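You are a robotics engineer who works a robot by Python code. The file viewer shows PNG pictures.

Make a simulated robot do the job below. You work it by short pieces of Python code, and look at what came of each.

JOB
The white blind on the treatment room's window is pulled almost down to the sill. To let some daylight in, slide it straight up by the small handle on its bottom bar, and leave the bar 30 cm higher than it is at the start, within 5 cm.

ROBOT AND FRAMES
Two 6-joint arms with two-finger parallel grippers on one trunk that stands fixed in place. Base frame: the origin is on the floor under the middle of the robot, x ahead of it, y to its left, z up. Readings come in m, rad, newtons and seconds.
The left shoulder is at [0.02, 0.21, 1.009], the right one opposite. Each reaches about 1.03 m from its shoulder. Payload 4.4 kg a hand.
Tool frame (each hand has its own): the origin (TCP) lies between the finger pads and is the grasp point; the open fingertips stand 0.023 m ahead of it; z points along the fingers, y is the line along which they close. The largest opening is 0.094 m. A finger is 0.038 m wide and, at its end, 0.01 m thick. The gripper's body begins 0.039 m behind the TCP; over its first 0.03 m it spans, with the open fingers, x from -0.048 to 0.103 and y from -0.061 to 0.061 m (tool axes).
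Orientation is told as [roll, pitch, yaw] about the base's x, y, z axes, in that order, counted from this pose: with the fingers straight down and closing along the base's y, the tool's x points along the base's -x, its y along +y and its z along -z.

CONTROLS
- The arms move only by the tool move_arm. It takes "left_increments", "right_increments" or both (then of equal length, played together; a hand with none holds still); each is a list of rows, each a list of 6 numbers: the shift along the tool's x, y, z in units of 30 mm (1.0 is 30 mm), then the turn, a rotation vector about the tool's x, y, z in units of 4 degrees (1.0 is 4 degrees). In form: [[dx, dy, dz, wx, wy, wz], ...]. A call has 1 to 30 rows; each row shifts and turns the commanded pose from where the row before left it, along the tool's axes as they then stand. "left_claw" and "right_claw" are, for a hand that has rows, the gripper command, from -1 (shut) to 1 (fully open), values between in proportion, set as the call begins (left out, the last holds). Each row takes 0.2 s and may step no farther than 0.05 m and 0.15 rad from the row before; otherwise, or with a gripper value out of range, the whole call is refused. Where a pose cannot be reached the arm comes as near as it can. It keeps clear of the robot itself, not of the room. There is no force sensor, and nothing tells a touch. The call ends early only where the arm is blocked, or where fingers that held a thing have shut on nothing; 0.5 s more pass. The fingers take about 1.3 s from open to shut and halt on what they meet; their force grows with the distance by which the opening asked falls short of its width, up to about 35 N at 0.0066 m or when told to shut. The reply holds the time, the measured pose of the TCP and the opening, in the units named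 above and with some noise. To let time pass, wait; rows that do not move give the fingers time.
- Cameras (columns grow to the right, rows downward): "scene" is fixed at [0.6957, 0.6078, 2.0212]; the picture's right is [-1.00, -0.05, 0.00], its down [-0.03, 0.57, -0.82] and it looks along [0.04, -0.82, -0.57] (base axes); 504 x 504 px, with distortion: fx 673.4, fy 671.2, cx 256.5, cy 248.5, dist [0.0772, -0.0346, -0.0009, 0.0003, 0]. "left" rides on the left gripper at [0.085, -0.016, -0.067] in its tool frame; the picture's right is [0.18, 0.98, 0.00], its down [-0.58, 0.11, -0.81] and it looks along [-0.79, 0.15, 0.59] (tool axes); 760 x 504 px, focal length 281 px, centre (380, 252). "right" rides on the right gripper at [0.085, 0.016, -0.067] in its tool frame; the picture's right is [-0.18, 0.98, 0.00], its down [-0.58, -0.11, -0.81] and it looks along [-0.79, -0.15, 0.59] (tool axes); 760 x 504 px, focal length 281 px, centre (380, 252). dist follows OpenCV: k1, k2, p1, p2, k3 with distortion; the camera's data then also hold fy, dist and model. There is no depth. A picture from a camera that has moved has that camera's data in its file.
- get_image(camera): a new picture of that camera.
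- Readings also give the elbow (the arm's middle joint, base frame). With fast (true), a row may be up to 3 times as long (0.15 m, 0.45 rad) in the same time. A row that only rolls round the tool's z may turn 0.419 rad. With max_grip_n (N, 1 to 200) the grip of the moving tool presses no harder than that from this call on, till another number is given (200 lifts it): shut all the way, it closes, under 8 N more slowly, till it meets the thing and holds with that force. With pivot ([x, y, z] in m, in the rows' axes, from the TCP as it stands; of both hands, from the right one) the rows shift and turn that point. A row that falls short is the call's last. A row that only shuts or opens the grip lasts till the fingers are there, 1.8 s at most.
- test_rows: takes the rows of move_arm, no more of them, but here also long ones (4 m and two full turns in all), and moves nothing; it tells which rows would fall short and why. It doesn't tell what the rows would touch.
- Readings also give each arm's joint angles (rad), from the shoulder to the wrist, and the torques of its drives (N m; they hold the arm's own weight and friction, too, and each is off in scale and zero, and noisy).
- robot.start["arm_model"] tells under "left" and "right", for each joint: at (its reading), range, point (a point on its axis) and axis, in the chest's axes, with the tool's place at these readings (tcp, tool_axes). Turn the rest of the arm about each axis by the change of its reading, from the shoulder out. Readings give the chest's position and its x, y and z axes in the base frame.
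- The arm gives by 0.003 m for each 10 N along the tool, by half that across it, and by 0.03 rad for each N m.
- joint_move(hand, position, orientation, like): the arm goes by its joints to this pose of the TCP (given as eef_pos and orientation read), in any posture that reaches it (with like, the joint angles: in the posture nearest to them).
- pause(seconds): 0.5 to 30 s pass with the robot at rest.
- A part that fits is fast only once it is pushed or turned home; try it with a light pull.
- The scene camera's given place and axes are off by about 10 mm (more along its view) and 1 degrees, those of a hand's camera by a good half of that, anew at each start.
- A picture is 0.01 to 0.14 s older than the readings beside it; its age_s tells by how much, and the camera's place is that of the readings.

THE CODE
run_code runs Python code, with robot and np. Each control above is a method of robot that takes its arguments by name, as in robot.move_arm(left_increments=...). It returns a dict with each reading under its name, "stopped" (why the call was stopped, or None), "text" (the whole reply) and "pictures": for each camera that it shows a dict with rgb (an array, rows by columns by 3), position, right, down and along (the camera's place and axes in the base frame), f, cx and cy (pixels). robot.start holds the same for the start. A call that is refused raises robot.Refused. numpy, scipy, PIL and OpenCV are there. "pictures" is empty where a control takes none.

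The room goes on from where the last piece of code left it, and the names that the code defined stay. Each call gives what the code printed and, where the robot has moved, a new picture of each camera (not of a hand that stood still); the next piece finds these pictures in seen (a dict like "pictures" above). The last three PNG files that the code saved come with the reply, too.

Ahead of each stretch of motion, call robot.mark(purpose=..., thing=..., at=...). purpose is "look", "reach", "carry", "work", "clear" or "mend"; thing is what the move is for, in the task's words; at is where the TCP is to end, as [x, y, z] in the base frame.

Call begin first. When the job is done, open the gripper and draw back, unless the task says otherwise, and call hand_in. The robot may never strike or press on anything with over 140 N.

Request:
begin()

```text
The code runs in /workdir/runs/start0.
time: 0.0
left_eef_pos: [0.5818, 0.2102, 1.2646]
left_orientation: [0.002, 0.0, 0.0]
left_gripper_width: 0.0943
left_joint angles: [-0.374, 0.354, 0.0, 1.435, -0.326, 1.489, 0.422]
left_joint torques: [-8.89, -19.03, 0.05, -10.21, -1.38, 0.13, 0.2]
left_elbow: [0.2089, 0.2874, 1.4338]
right_eef_pos: [0.5806, -0.2109, 1.2639]
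right_orientation: [0.0, -0.001, 0.001]
right_gripper_width: 0.0939
right_joint angles: [-0.374, 0.354, 0.0, 1.435, -0.325, 1.487, 0.422]
right_joint torques: [-7.32, -20.18, 0.8, -10.94, -1.46, 0.08, 0.0]
right_elbow: [0.2087, -0.2859, 1.4321]
chest position: [0.0005, -0.0002, 1.0081]
chest axes: [[1.0, 0.0, 0.0], [0.0, 1.0, 0.0], [0.0, 0.0, 1.0]]
at 0 s; pictures: scene, right, left
```

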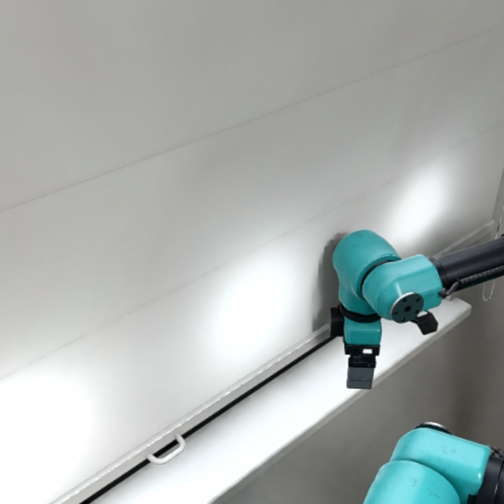

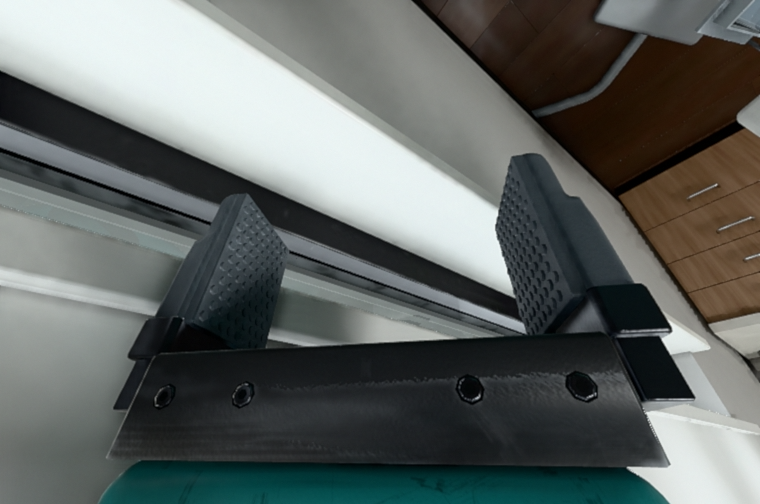

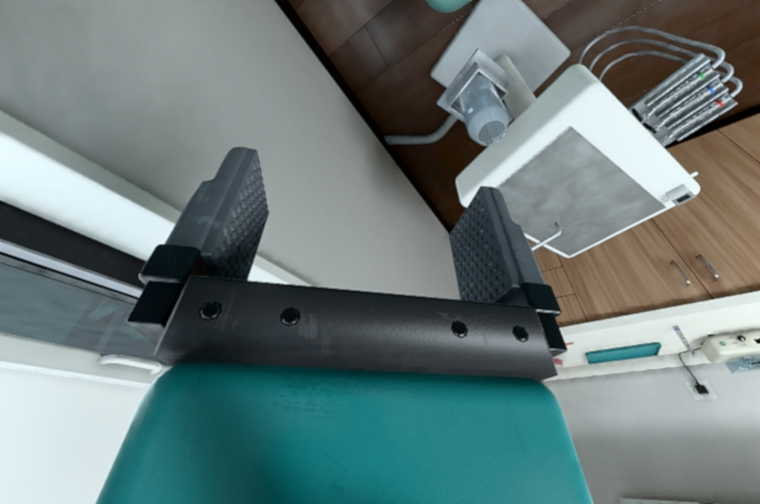

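```python
from PIL import Image
import cv2, json
s=robot.start
print(s.keys())
for k,p in s['pictures'].items():
    print(k,{a:(b if a!='rgb' else b.shape) for a,b in p.items()})
print(s['arm_model'])
P={k:p for k,p in s['pictures'].items()}
def crop(p,x0,y0,x1,y1,sc,name):
    im=Image.fromarray(np.asarray(p['rgb']).astype(np.uint8)).crop((x0,y0,x1,y1)).resize(((x1-x0)*sc,(y1-y0)*sc),Image.BICUBIC); im.save(name)
crop(P['scene'],120,400,220,500,9,'a.png')
crop(P['left'],60,310,220,410,6,'b.png')
crop(P['scene'],0,0,504,504,2,'c.png')
```

```text
dict_keys(['stopped', 'text', 'time', 'left_eef_pos', 'left_orientation', 'left_gripper_width', 'left_joint angles', 'left_joint torques', 'left_elbow', 'right_eef_pos', 'right_orientation', 'right_gripper_width', 'right_joint angles', 'right_joint torques', 'right_elbow', 'chest position', 'chest axes', 'pictures', 'arm_model'])
scene {'position': array([0.6957, 0.6078, 2.0212]), 'right': array([-0.9987, -0.0501,  0.    ]), 'down': array([-0.0288,  0.5739, -0.8184]), 'along': array([ 0.041 , -0.8174, -0.5746]), 'f': 673.4, 'cx': 256.5, 'cy': 248.5, 'fy': 671.2, 'dist': array([ 0.0772, -0.0346, -0.0009,  0.0003,  0.    ]), 'model': 'radial', 'age_s': 0.068, 'rgb': (504, 504, 3)}
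right {'position': array([ 0.4953, -0.1921,  1.3313]), 'right': array([1.833e-01, 9.831e-01, 9.000e-04]), 'down': array([ 0.5808, -0.1091,  0.8067]), 'along': array([ 0.7931, -0.1474, -0.5909]), 'f': 280.6, 'cx': 380.0, 'cy': 252.0, 'age_s': 0.016, 'rgb': (504, 760, 3)}
left {'position': array([0.4971, 0.1943, 1.332 ]), 'right': array([-1.833e-01,  9.830e-01, -4.000e-04]), 'down': array([0.5798, 0.1085, 0.8075]), 'along': array([ 0.7939,  0.1477, -0.5899]), 'f': 280.6, 'cx': 380.0, 'cy': 252.0, 'age_s': 0.033, 'rgb': (504, 760, 3)}
{'left': {'at': [-0.37402, 0.35448, 0.0, 1.43431, -0.32603, 1.48946, 0.42307], 'range': [[-2.25147, 2.25147], [-1.46608, 2.05949], [0.0, 0.0], [0.03491, 2.56563], [-2.86234, 2.86234], [-2.00713, 2.00713], [-3.00197, 3.00197]], 'point': [[0.02, 0.1484, -0.1677], [0.02, 0.2096, 0.0], [0.0653, 0.238, 0.1297], [0.2069, 0.2862, 0.4237], [0.3229, 0.2484, 0.4529], [0.5808, 0.2097, 0.4325], [0.5808, 0.2097, 0.3625]], 'axis': [[0.0, 0.3429, 0.9394], [0.3654, 0.8744, -0.3192], [0.0, 0.0, 0.0], [0.3654, 0.8744, -0.3192], [-0.9088, 0.4093, 0.0808], [0.4106, 0.9118, 0.0001], [-0.0005, 0.0001, 1.0]], 'slides': [False, False, False, False, False, False, False], 'tcp': [0.5809, 0.2097, 0.2555], 'tool_axes': [[-1.0, 0.0, -0.0005], [0.0, 1.0, -0.0001], [0.0005, -0.0001, -1.0]]}, 'right': {'at': [-0.37367, 0.35413, 0.0, 1.43536, -0.32498, 1.48685, 0.42254], 'range': [[-2.25147, 2.25147], [-1.46608, 2.05949], [0.0, 0.0], [0.03491, 2.56563], [-2.86234, 2.86234], [-2.00713, 2.00713], [-3.00197, 3.00197]], 'point': [[0.02, -0.1484, -0.1677], [0.02, -0.2096, 0.0], [0.0653, -0.238, 0.1297], [0.2068, -0.2863, 0.4237], [0.3228, -0.2485, 0.4528], [0.5807, -0.2098, 0.4322], [0.5808, -0.2097, 0.3621]], 'axis': [[0.0, 0.3429, -0.9394], [-0.3651, 0.8745, 0.3192], [0.0, 0.0,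 0.0], [-0.3651, 0.8745, 0.3192], [0.9088, 0.4092, -0.0816], [-0.4105, 0.9119, 0.001], [0.0016, 0.0018, -1.0]], 'slides': [False, False, False, False, False, False, False], 'tcp': [0.581, -0.2095, 0.2551], 'tool_axes': [[-1.0, -0.0005, -0.0016], [-0.0005, 1.0, 0.0018], [0.0016, 0.0018, -1.0]]}}
at 0 s; pictures: a.png, b.png, c.png
```

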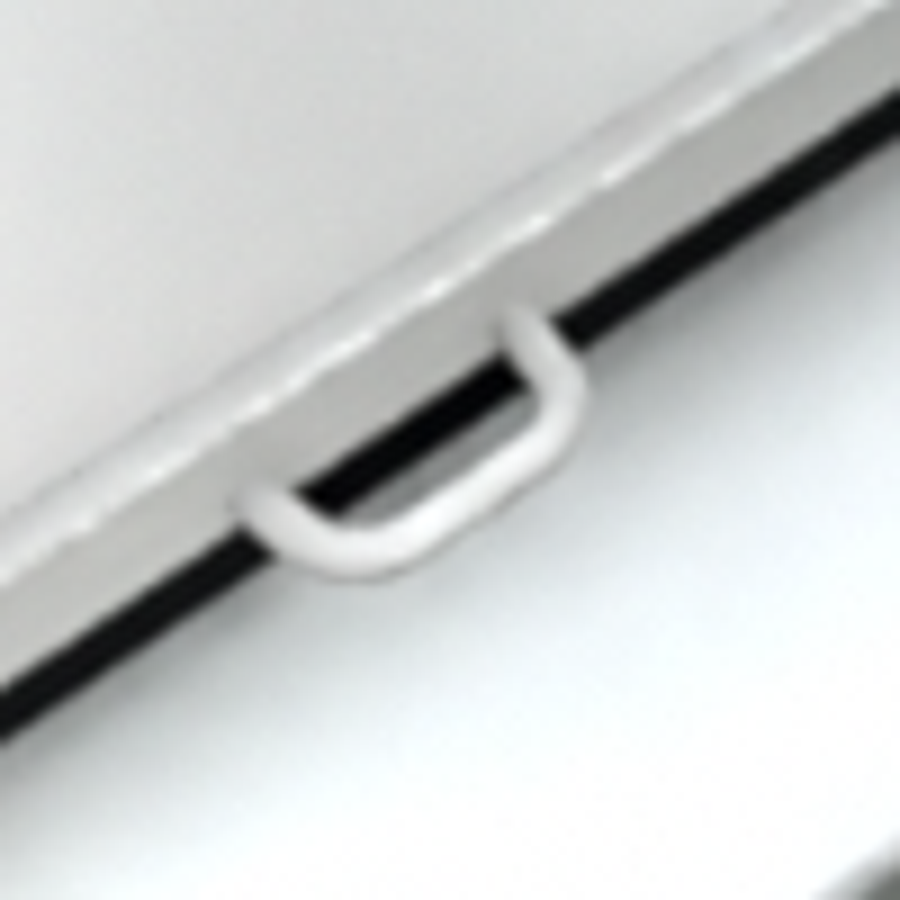

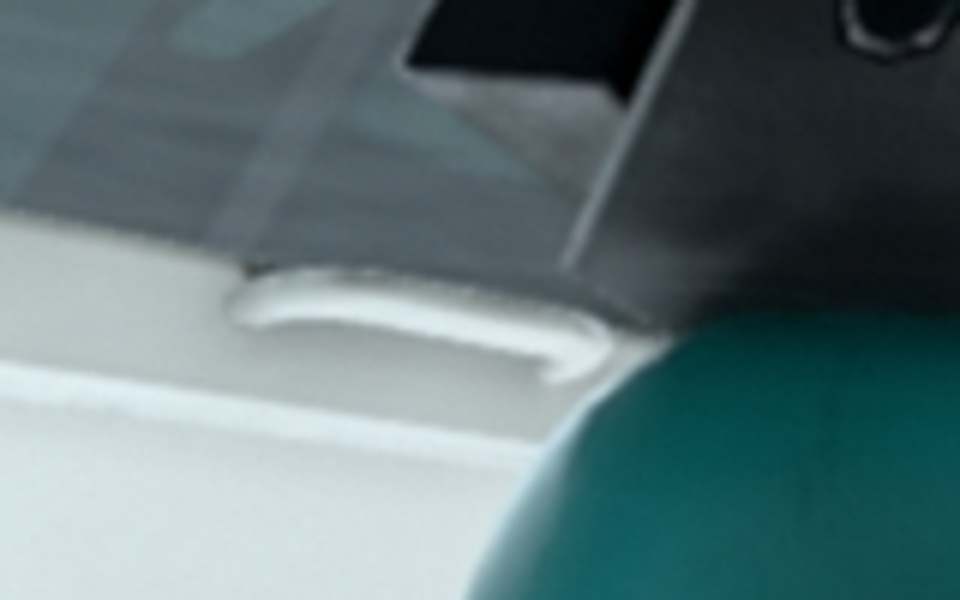

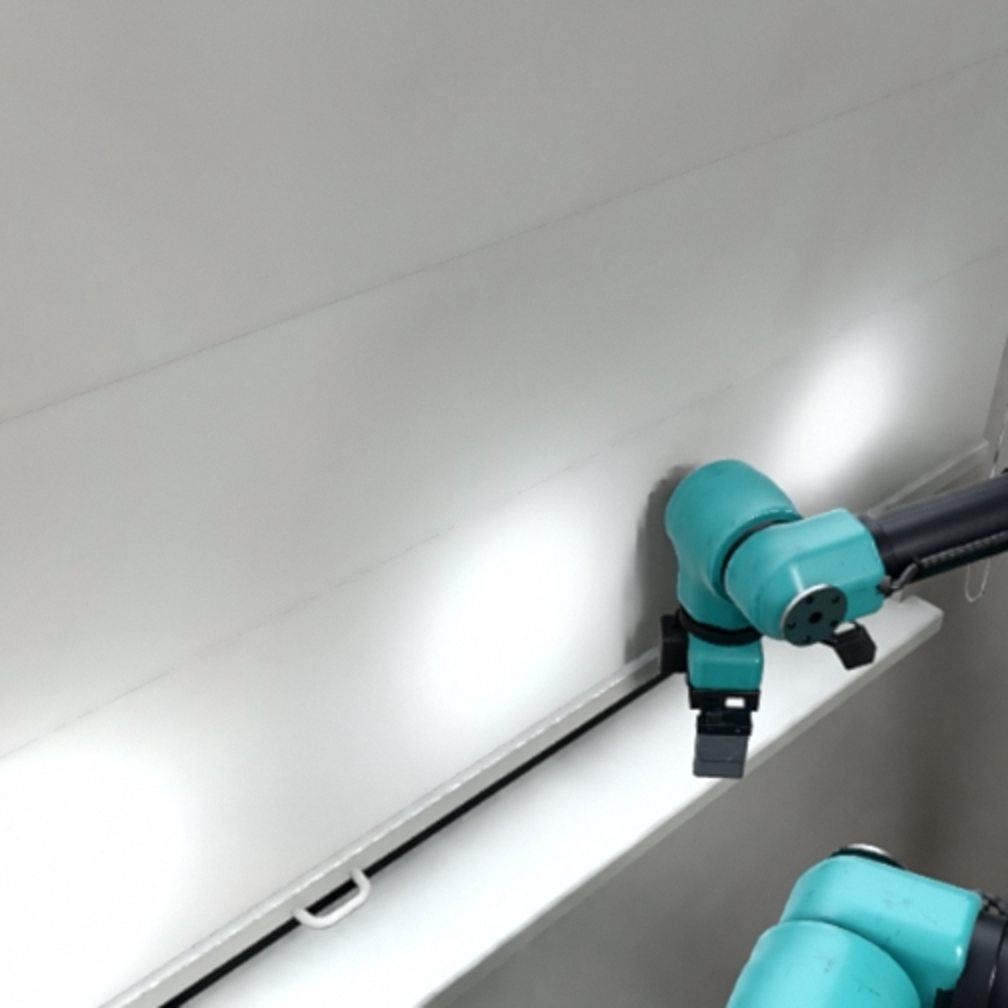

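```python
def ray(p,u,v):
    if 'dist' in p:
        K=np.array([[p['f'],0,p['cx']],[0,p['fy'],p['cy']],[0,0,1.]])
        x,y=cv2.undistortPoints(np.array([[[u,v]]],float),K,np.array(p['dist']))[0,0]
    else:
        x,y=(u-p['cx'])/p['f'],(v-p['cy'])/p['f']
    d=x*np.array(p['right'])+y*np.array(p['down'])+np.array(p['along'])
    return np.array(p['position']),d/np.linalg.norm(d)
def proj(p,X):
    d=np.array(X)-p['position']
    c=np.array([d@p['right'],d@p['down'],d@p['along']])
    if 'dist' in p:
        K=np.array([[p['f'],0,p['cx']],[0,p['fy'],p['cy']],[0,0,1.]])
        return cv2.projectPoints(c[None],np.zeros(3),np.zeros(3),K,np.array(p['dist']))[0].ravel()
    return np.array([p['cx']+p['f']*c[0]/c[2],p['cy']+p['f']*c[1]/c[2]])
def tri(rs):
    A=np.zeros((3,3));b=np.zeros(3)
    for o,d in rs:
        M=np.eye(3)-np.outer(d,d);A+=M;b+=M@o
    X=np.linalg.solve(A,b)
    return X,[np.linalg.norm(np.cross(X-o,d)) for o,d in rs]
def onz(p,u,v,z):
    o,d=ray(p,u,v);return o+d*(z-o[2])/d[2]
np.set_printoptions(precision=4,suppress=True)
S,L,R=P['scene'],P['left'],P['right']
print('A',tri([ray(S,148,455),ray(L,152,372)]))
print('B',tri([ray(S,177,435.6),ray(L,99.5,361.2)]))
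print('mid',tri([ray(S,171.5,455),ray(L,132,361)]))
for z in (1.15,1.2,1.25):
    a=onz(S,80,504,z);b=onz(S,330,334,z);print(z,a,b,np.degrees(np.arctan2(*(a-b)[[1,0]])))
crop(L,0,80,380,504,3,'a.png')
crop(R,0,0,760,504,2,'b.png')
```

```text
A (array([0.8738, 0.0087, 1.2518]), [np.float64(0.006048865300273672), np.float64(0.00604886530027385)])
B (array([ 0.8386, -0.0254,  1.2514]), [np.float64(0.005381765000328417), np.float64(0.005381765000328168)])
mid (array([0.8416, 0.0032, 1.2482]), [np.float64(0.007207471285033595), np.float64(0.007207471285033569)])
1.15 [0.9806 0.0262 1.15  ] [ 0.604  -0.3548  1.15  ] 45.33410055698011
1.2 [0.9643 0.0596 1.2   ] [ 0.6093 -0.2996  1.2   ] 45.3341005569801
1.25 [0.9479 0.093  1.25  ] [ 0.6145 -0.2443  1.25  ] 45.334100556980104
at 0 s; pictures: a.png, b.png
```

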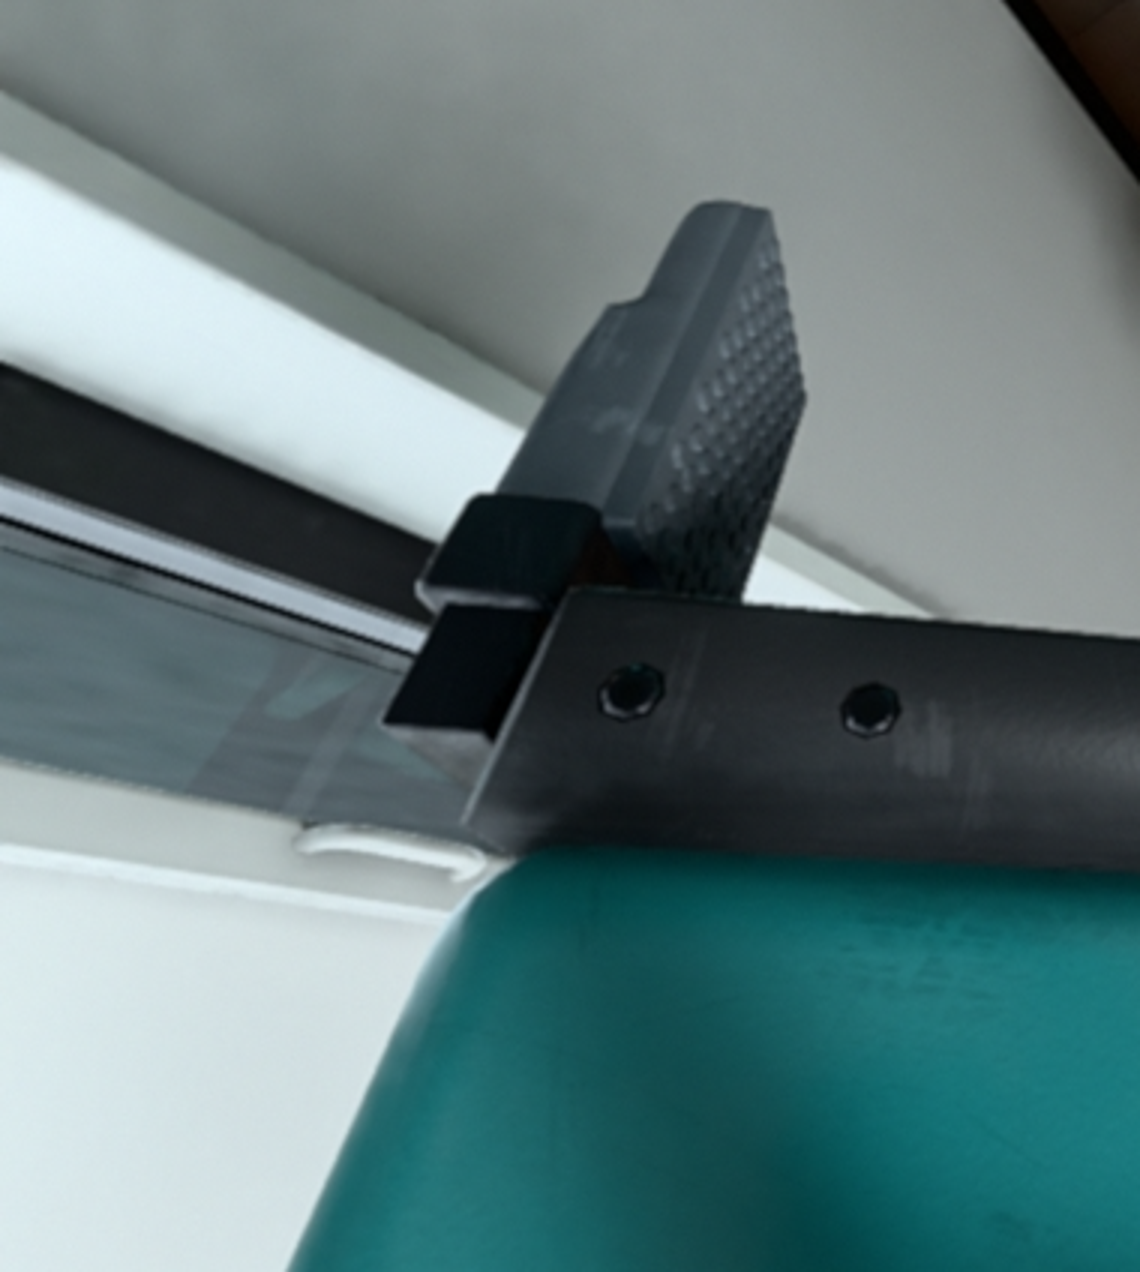

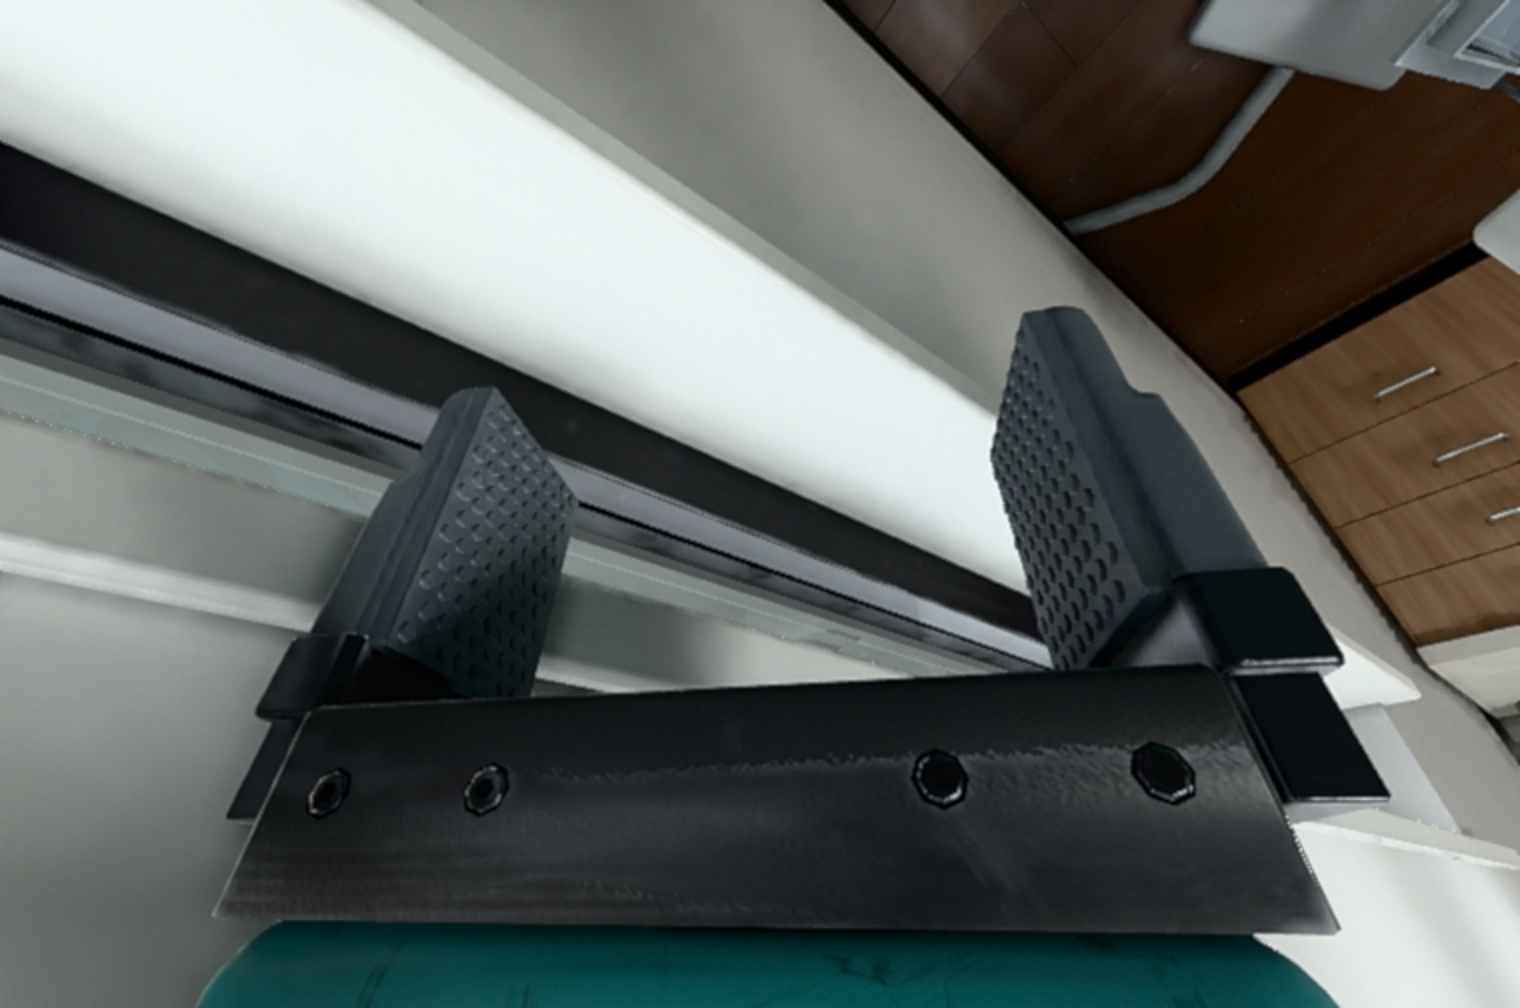

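```python
def plane(p,pts):
    D=np.array([ray(p,*q)[1] for q in pts]); n=np.linalg.svd(D)[2][-1]
    return np.array(p['position']),n
def line2(pa,pb):
    d=np.cross(pa[1],pb[1]);d/=np.linalg.norm(d); d*=np.sign(d[0])
    X=np.linalg.solve(np.array([pa[1],pb[1],d]),[pa[1]@pa[0],pb[1]@pb[0],d@np.array([0.856,-0.008,1.25])])
    return X,d
def hdir(pl):
    d=np.cross(pl[1],[0,0,1]);d*=np.sign(d[0]);return np.degrees(np.arctan2(d[1],d[0]))
E={'bar top':(plane(R,[(0,269),(155,301),(270,328.5),(345,343)]),plane(L,[(0,281.7+80),(150,304+80)])),
 'bar bottom':(plane(R,[(0,207.5),(180,257.5),(282.5,287.5),(460,339)]),plane(L,[(0,253.3+80),(100,273.3+80),(170,285.7+80)])),
 'sill front top':(plane(R,[(183,0),(495,213)]),plane(L,[(0,51+80),(173,143+80)])),
 'sill back':(plane(R,[(0,71),(515,298)]),plane(L,[(0,120+80),(143,180+80)]))}
for k,(a,b) in E.items():
    X,d=line2(a,b);print(k,X,d,'x-y',X[0]-X[1],hdir(a),hdir(b))
# right fingers in the scene picture
from scipy.spatial.transform import Rotation as Rot
R0=np.diag([-1.,1,-1])
def Rof(o): return Rot.from_euler('xyz',o).as_matrix()@R0
def oof(Rm): return Rot.from_matrix(Rm@R0.T).as_euler('xyz')
pr=np.array(s['right_eef_pos']);Rr=Rof(s['right_orientation'])
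im=np.array(Image.fromarray(S['rgb']).crop((300,220,420,400)).resize((720,1080),Image.BICUBIC))
for x in (-.019,.019):
  for y in (-.057,-.047,.047,.057):
    q=proj(S,pr+Rr@[x,y,.023]);print(x,y,q)
    cv2.circle(im,tuple(int(a) for a in (q-[300,220])*6),3,(255,0,0),-1)
Image.fromarray(im).save('a.png')
```

```text
bar top [ 0.9192 -0.0803  1.2523] [ 0.7532  0.6576 -0.0179] x-y 0.9994478505203119 43.902029262731794 47.54747337881576
bar bottom [ 0.8998 -0.0582  1.2326] [ 0.7489  0.6622 -0.0251] x-y 0.9579980716726452 44.19266922203105 48.2807287763717
sill front top [ 0.8658 -0.0249  1.0607] [ 0.7372  0.6753 -0.0221] x-y 0.8907261937991943 43.10008923684898 44.41991182105881
sill back [ 0.958  -0.1119  1.0678] [0.7139 0.7002 0.0006] x-y 1.0699097614317359 44.4063676847153 44.368202228302536
-0.019 -0.057 [337.7959 328.9431]
-0.019 -0.047 [338.0939 332.8727]
-0.019 0.047 [341.1447 372.8097]
-0.019 0.057 [341.4984 377.4074]
0.019 -0.057 [360.0792 329.7404]
0.019 -0.047 [360.5389 333.6839]
0.019 0.047 [365.2388 373.7697]
0.019 0.057 [365.783  378.3854]
at 0 s; pictures: a.png
```

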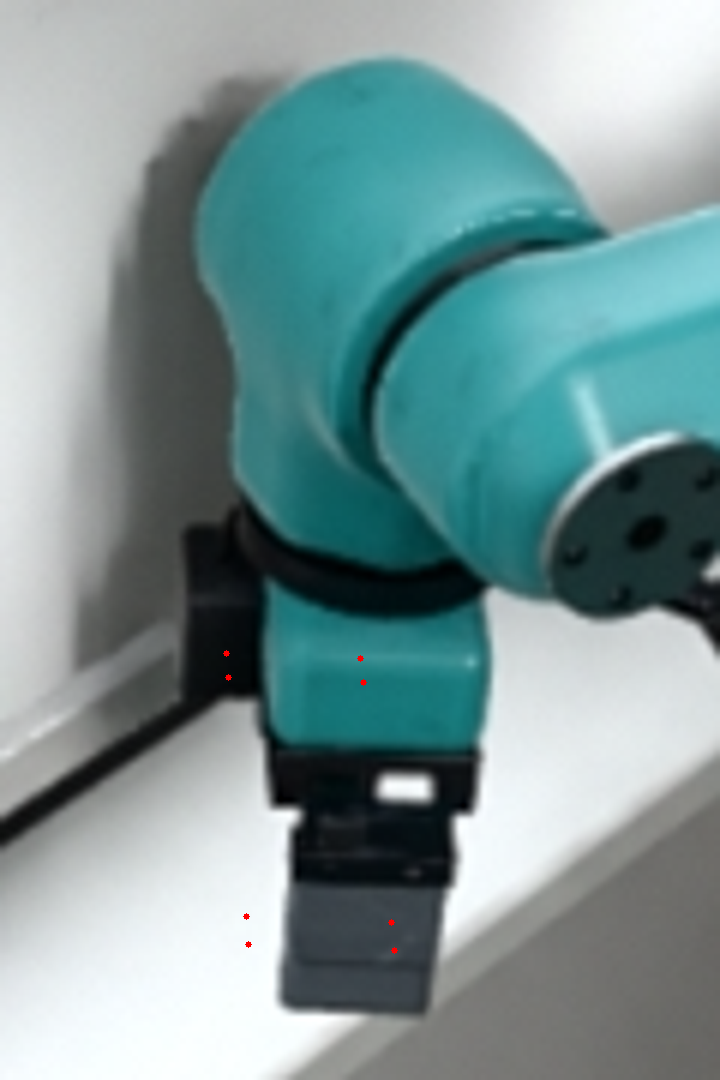

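```python
crop(S,30,300,360,504,4,'a.png')
crop(S,360,160,504,400,5,'b.png')
im=np.array(Image.fromarray(L['rgb']).crop((100,120,600,400)).resize((1500,840),Image.BICUBIC))
pl=np.array(s['left_eef_pos']);Rl=Rof(s['left_orientation'])
for x in (-.019,.019):
  for y in (-.057,-.047,.047,.057):
    q=proj(L,pl+Rl@[x,y,.023]);print(x,y,q)
    cv2.circle(im,tuple(int(a) for a in (q-[100,120])*3),3,(255,0,0),-1)
im2=np.array(Image.fromarray(R['rgb']).crop((160,120,660,400)).resize((1500,840),Image.BICUBIC))
for x in (-.019,.019):
  for y in (-.057,-.047,.047,.057):
    q=proj(R,pr+Rr@[x,y,.023]);print(x,y,q)
    cv2.circle(im2,tuple(int(a) for a in (q-[160,120])*3),3,(255,0,0),-1)
Image.fromarray(np.vstack([im,im2])).save('c.png')
sh=np.array([5.7,10.5])
print('A',tri([ray(S,*([148,455]-sh)),ray(L,152,372)]))
print('B',tri([ray(S,*([177,435.6]-sh)),ray(L,99.5,361.2)]))
print('mid',tri([ray(S,*([171.5,455]-sh)),ray(L,132,361)]))
```

```text
-0.019 -0.057 [251.605  214.3023]
-0.019 -0.047 [274.0756 217.08  ]
-0.019 0.047 [463.0857 240.4442]
-0.019 0.057 [481.0997 242.671 ]
0.019 -0.057 [232.3171 140.7313]
0.019 -0.047 [261.7824 145.4068]
0.019 0.047 [501.9694 183.519 ]
0.019 0.057 [524.1702 187.0417]
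-0.019 -0.057 [274.4156 244.3476]
-0.019 -0.047 [292.2496 242.1601]
-0.019 0.047 [479.4706 219.1961]
-0.019 0.057 [501.7405 216.4645]
0.019 -0.057 [230.5428 189.5008]
0.019 -0.047 [252.4536 186.0423]
0.019 0.047 [489.5851 148.6125]
0.019 0.057 [518.6861 144.0191]
A (array([ 0.8858, -0.0022,  1.2518]), [np.float64(0.000893423401283429), np.float64(0.0008934234012835431)])
B (array([ 0.851 , -0.0384,  1.2508]), [np.float64(0.0005401972691875611), np.float64(0.0005401972691875)])
mid (array([ 0.8536, -0.0085,  1.2477]), [np.float64(0.0022070618756221162), np.float64(0.0022070618756222043)])
at 0 s; pictures: a.png, b.png, c.png
```

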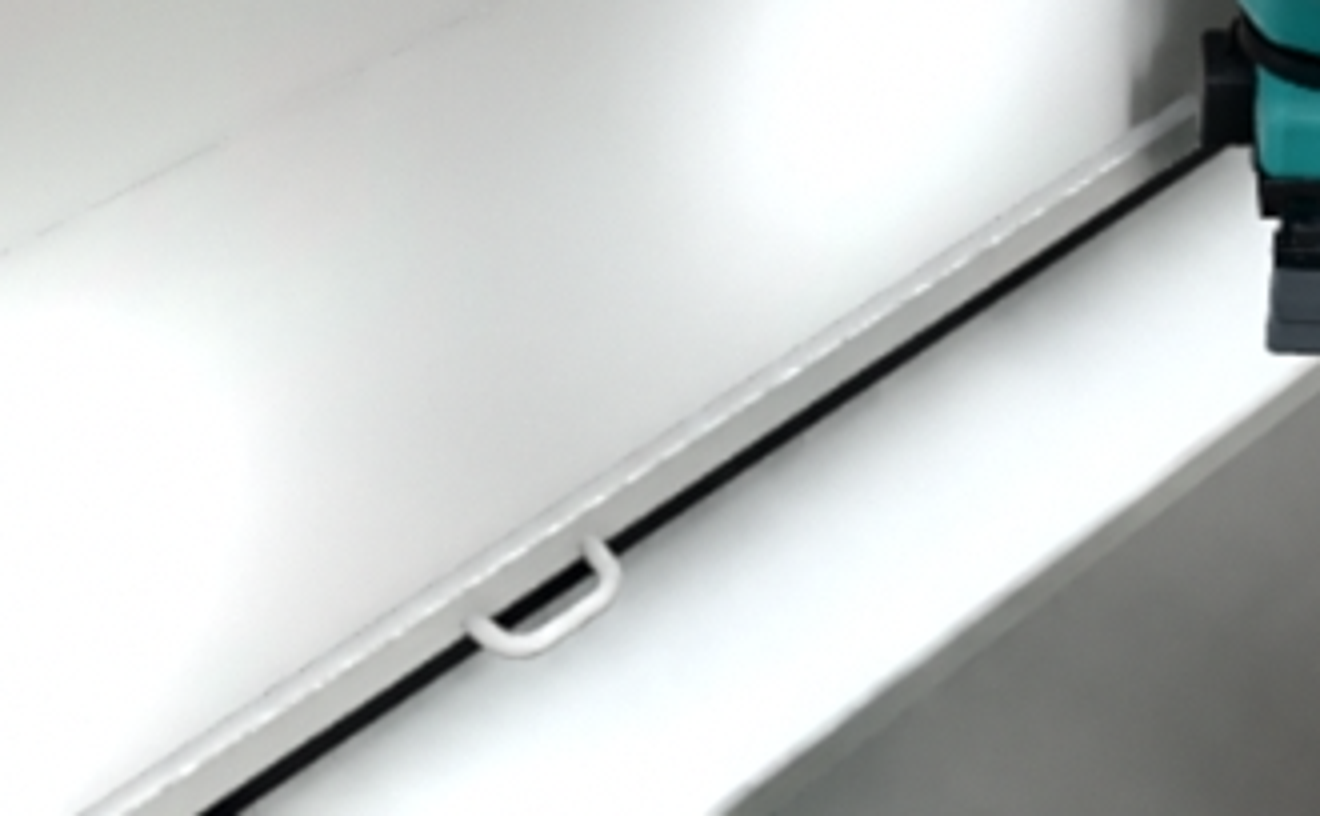

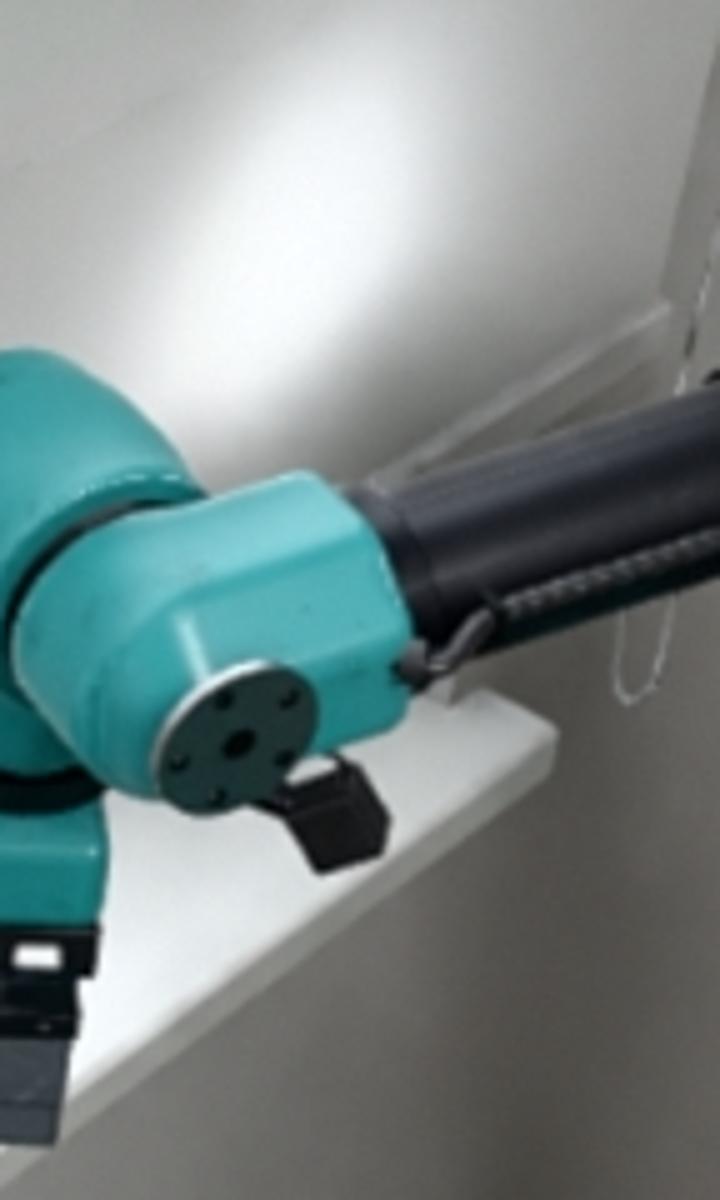

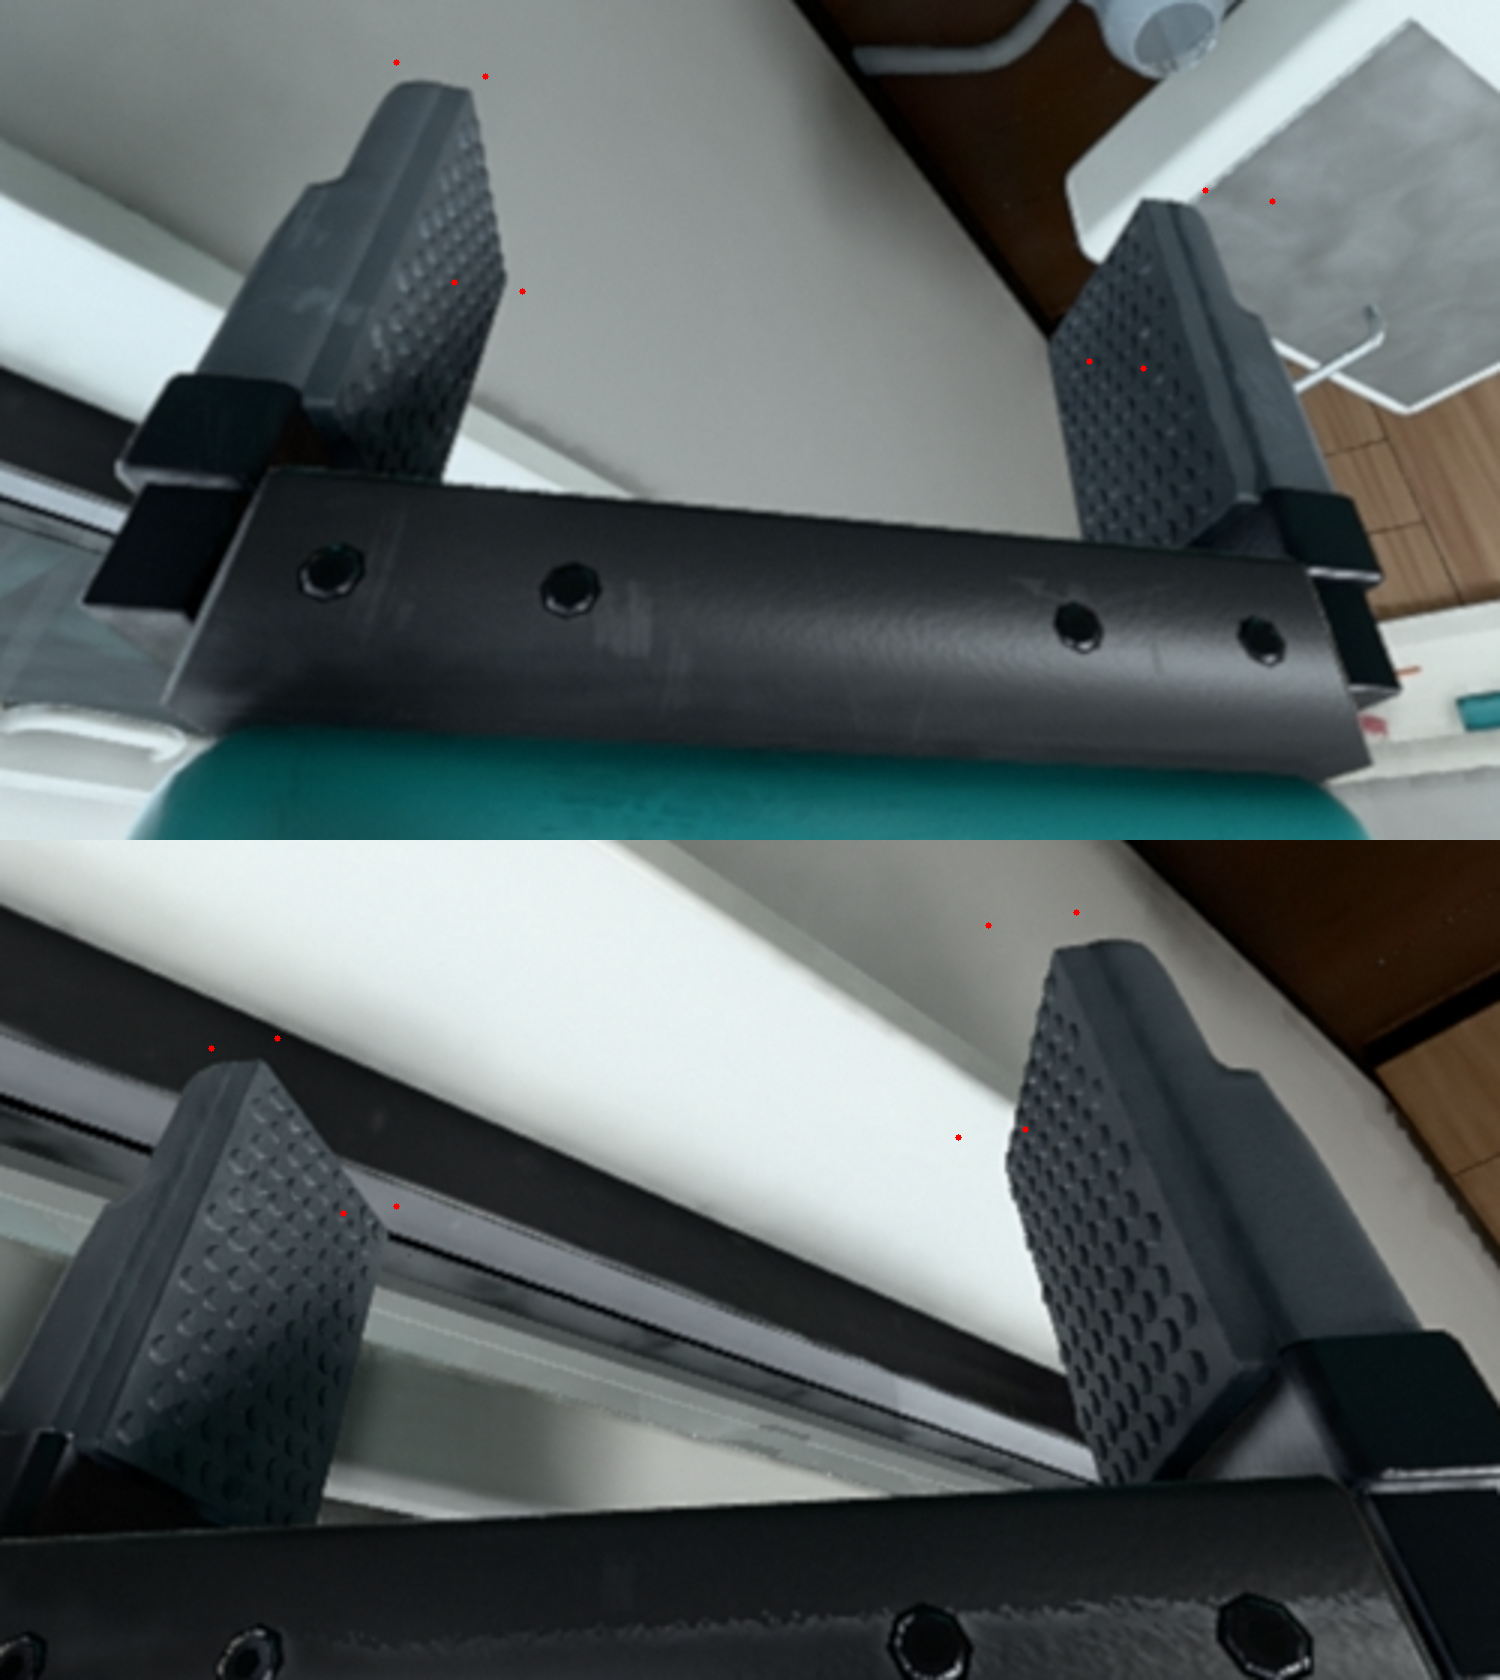

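```python
from scipy.optimize import least_squares
def adj(p,e):
    # e: shift and turn in the camera's own axes
    C=np.array([p['right'],p['down'],p['along']]).T
    C2=C@Rot.from_rotvec(e[3:]).as_matrix()
    q=dict(p);q['position']=p['position']+C@e[:3];q['right'],q['down'],q['along']=C2.T
    return q
def c4(*a): return [(30+u/4,300+v/4) for u,v in a]
def c5(*a): return [(360+u/5,160+v/5) for u,v in a]
lines=[('scene',S,'bt',c4((315,685),(520,555),(790,372),(995,240),(1075,188))+c5((665,305))),
('scene',S,'bb',c4((197,816),(500,614),(610,544),(1203,150))),
('scene',S,'sb',c4((240,816),(625,557),(1230,150))),
('scene',S,'sf',c4((712,816),(1320,360))+c5((555,735))),
('right',R,'bt',[(0,269),(155,301),(270,328.5),(345,343)]),('left',L,'bt',[(0,361.7),(150,384)]),
('right',R,'bb',[(0,207.5),(180,257.5),(282.5,287.5),(460,339)]),('left',L,'bb',[(0,333.3),(100,353.3),(170,365.7)]),
('right',R,'sf',[(183,0),(495,213)]),('left',L,'sf',[(0,131),(173,223)]),
('right',R,'sb',[(0,71),(515,298)]),('left',L,'sb',[(0,200),(143,260)])]
pts=[('scene',S,'A',(148,455)),('scene',S,'B',(177,435.6)),('left',L,'A',(152,372)),('left',L,'B',(99.5,361.2))]
tips=[('left',L,pl,Rl,[(1,-1,100+470/3,150),(-1,-1,100+507/3,120+277/3),(1,1,100+1143/3,120+200/3),(-1,1,450,120+343/3)]),
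('right',R,pr,Rr,[(1,-1,160+260/3,120+220/3),(-1,-1,160+388/3,120+392/3),(1,1,160+1056/3,120+110/3),(-1,1,160+1006/3,120+322/3)])]
def unpack(x):
    e={'scene':x[0:6],'left':x[6:12],'right':x[12:18]}
    a=x[18];t=np.array([np.cos(a),np.sin(a),0]);n=np.array([np.sin(a),-np.cos(a),0]);Z=np.array([0,0,1.])
    Ln={'bt':n*x[19]+Z*x[20],'bb':n*x[19]+Z*x[21],'sf':n*x[22]+Z*x[23],'sb':n*x[24]+Z*x[23]}
    Pt={'A':n*x[19]+t*x[25]+Z*x[27],'B':n*x[19]+t*x[26]+Z*x[27]}
    return e,t,n,Ln,Pt
def res(x):
    e,t,n,Ln,Pt=unpack(x);r=[]
    for k,sg in (('scene',1),('left',.6),('right',.6)):
        r+=list(e[k][:3]/(.008*sg))+list(e[k][3:]/(.012*sg))
    for k,p,l,q in lines:
        pp=adj(p,e[k]);nn=np.cross(Ln[l]-pp['position'],t);nn/=np.linalg.norm(nn)
        r+=[ray(pp,*u)[1]@nn*p['f']/1.0 for u in q]
    for k,p,l,q in pts: r+=list((proj(adj(p,e[k]),Pt[l])-q)/1.0)
    for k,p,p0,Rm,q in tips:
        for sx,sy,u,v in q: r+=list((proj(adj(p,e[k]),p0+Rm@[sx*x[28],sy*x[29],x[30]])-(u,v))/2)
    for sx,q in ((-1,(300+282/6,220+1008/6)),(1,(300+428/6,220+1015/6))):
        r+=list((proj(adj(S,e['scene']),pr+Rr@[sx*.019,.056,.022])-q)/1.)
    r+=[(x[28]-.018)/.002,(x[29]-.047)/.0007,(x[30]-.023)/.001]
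    return np.array(r)
x0=np.r_[np.zeros(18),.78,.63,1.265,1.24,.56,1.12,.68,.62,.57,1.25,.018,.047,.023]
f=least_squares(res,x0,loss='soft_l1');x=f.x
sd=np.sqrt(np.diag(np.linalg.inv(f.jac.T@f.jac)))
print(x[:18].reshape(3,6));print(np.degrees(x[18]),x[19:],sd[18:]);print(np.round(f.fun,1))
e,t,n,Ln,Pt=unpack(x);print(Pt,'right tcp dist',x[19]-pr@n)
```

```text
[[-0.0036 -0.0078 -0.0027  0.0105 -0.0031  0.0074]
 [ 0.0052  0.0023 -0.008  -0.0009  0.0002  0.0002]
 [-0.0031 -0.0052  0.0112 -0.0007  0.0049 -0.0068]]
44.748053841692425 [0.6274 1.2707 1.2487 0.612  1.074  0.7424 0.6281 0.5774 1.2564 0.0178
 0.0471 0.0228] [0.0081 0.0037 0.002  0.0022 0.004  0.0046 0.005  0.0055 0.0051 0.0023
 0.0005 0.0007 0.001 ]
[-0.5 -1.  -0.3  0.9 -0.3  0.6  1.1  0.5 -1.7 -0.1  0.   0.  -0.7 -1.1
  2.3 -0.1  0.7 -0.9  1.  -0.1  1.   0.5  0.5  0.6  0.2 -0.2 -0.9 -1.2
  0.2 -0.4 -0.4  1.2  0.1  0.1  0.1 -1.   0.9 -0.5  0.  -0.5  0.9 -0.3
  0.1  0.3  0.  -0.  -1.1 -1.5  3.4 -1.  -0.6  0.3 -0.7  0.9  1.1 -0.8
 -0.4 -0.3 -0.7 -0.1 -1.   0.   0.1  0.2  0.  -0.   0.2  0.1 -0.9  0.1
  0.6  0.3  0.5 -0.4 -0.3 -0.2 -0.2  0.  -0.1 -0.  -0.1 -0.  -0.4 -0.1
  0.2 -0.2]
{'A': array([ 0.8877, -0.0034,  1.2564]), 'B': array([ 0.8518, -0.0391,  1.2564])} right tcp dist 0.0688889568060419
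at 0 s; pictures: none, as the robot has not moved
```

```python
Sa=adj(S,e['scene']);La=adj(L,e['left'])
Z=np.array([0,0,1.])
for q in [(255,500),(310,535),(360,555),(400,540),(465,495),(530,450),(562,400),(545,360),(515,322)]:
    X=onz(Sa,120+q[0]/9,400+q[1]/9,1.2564);print(q,X,'n %.4f t %.4f'%(X@n-x[19],X@t))
AM=s['arm_model'];chest=np.array([0,0,1.0085])
def fk(q,side='left',full=False):
    m=AM[side];T=np.eye(4);pts=[]
    for i in range(7):
        a=np.array(m['axis'][i]);p=np.array(m['point'][i])
        pts.append(T[:3,:3]@p+T[:3,3]+chest)
        if not a.any(): continue
        Rm=Rot.from_rotvec(a/np.linalg.norm(a)*(q[i]-m['at'][i])).as_matrix()
        Ti=np.eye(4);Ti[:3,:3]=Rm;Ti[:3,3]=p-Rm@p;T=T@Ti
    p=T[:3,:3]@m['tcp']+T[:3,3]+chest;Rm=T[:3,:3]@np.array(m['tool_axes']).T
    return (p,Rm,pts) if full else (p,Rm)
idx=[0,1,3,4,5,6]
def ik(p,Rm,q0,side='left'):
    rg=np.array(AM[side]['range'])[idx]
    def r(v):
        q=np.zeros(7);q[idx]=v;a,b=fk(q,side);return np.r_[a-p,.3*Rot.from_matrix(b@Rm.T).as_rotvec()]
    f=least_squares(r,np.clip(np.array(q0)[idx],rg[:,0]+1e-4,rg[:,1]-1e-4),bounds=(rg[:,0],rg[:,1]))
    q=np.zeros(7);q[idx]=f.x;return q,np.linalg.norm(f.fun)
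q0=np.array(s['left_joint angles'])
for el in (.035,.1,.2,.3,.4,.5,.6):
    q=q0.copy();q[3]=el;_,_,pt=fk(q,full=True);print(el,np.linalg.norm(pt[5]-pt[1]))
def grip(phi,psi):
    phi,psi=np.radians([phi,psi]);m=n*np.cos(phi)+Z*np.sin(phi)
    z=m*np.cos(psi)+t*np.sin(psi);xx=t*np.cos(psi)-m*np.sin(psi)
    return np.array([xx,np.cross(z,xx),z]).T
H=(Pt['A']+Pt['B'])/2-n*.024;print(H)
sho=np.array([.02,.2096,1.0085])
for phi in (0,10,15,20,25,30):
    print(phi,[round(np.linalg.norm(H+Z*.30-grip(phi,psi)[:,2]*(.177+.012)-sho),4) for psi in (0,10,15,20,25,30)])
```

```text
(255, 500) [ 0.8859 -0.0018  1.2564] n -0.0024 t 0.6279
(310, 535) [0.8762 0.0044 1.2564] n -0.0136 t 0.6254
(360, 555) [0.8679 0.0078 1.2564] n -0.0219 t 0.6219
(400, 540) [0.8622 0.0048 1.2564] n -0.0238 t 0.6157
(465, 495) [ 0.8536 -0.0039  1.2564] n -0.0237 t 0.6034
(530, 450) [ 0.8447 -0.0128  1.2564] n -0.0237 t 0.5910
(562, 400) [ 0.8411 -0.0225  1.2564] n -0.0193 t 0.5815
(545, 360) [ 0.8449 -0.0302  1.2564] n -0.0111 t 0.5788
(515, 322) [ 0.8508 -0.0375  1.2564] n -0.0018 t 0.5778
0.035 0.8427132211000874
0.1 0.8452809842285363
0.2 0.8475199439711248
0.3 0.8476796297866095
0.4 0.8457596204236807
0.5 0.841764981979522
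0.6 0.8357062624800138
[ 0.8529 -0.0042  1.2564]
0 [np.float64(0.8923), np.float64(0.8784), np.float64(0.8733), np.float64(0.8695), np.float64(0.8671), np.float64(0.8662)]
10 [np.float64(0.8744), np.float64(0.8604), np.float64(0.8556), np.float64(0.8522), np.float64(0.8504), np.float64(0.8502)]
15 [np.float64(0.8673), np.float64(0.8533), np.float64(0.8485), np.float64(0.8454), np.float64(0.8438), np.float64(0.8439)]
20 [np.float64(0.8615), np.float64(0.8476), np.float64(0.8429), np.float64(0.8398), np.float64(0.8384), np.float64(0.8388)]
25 [np.float64(0.8572), np.float64(0.8433), np.float64(0.8386), np.float64(0.8357), np.float64(0.8345), np.float64(0.8349)]
30 [np.float64(0.8544), np.float64(0.8405), np.float64(0.8359), np.float64(0.833), np.float64(0.8318), np.float64(0.8325)]
at 0 s; pictures: none, as the robot has not moved
```

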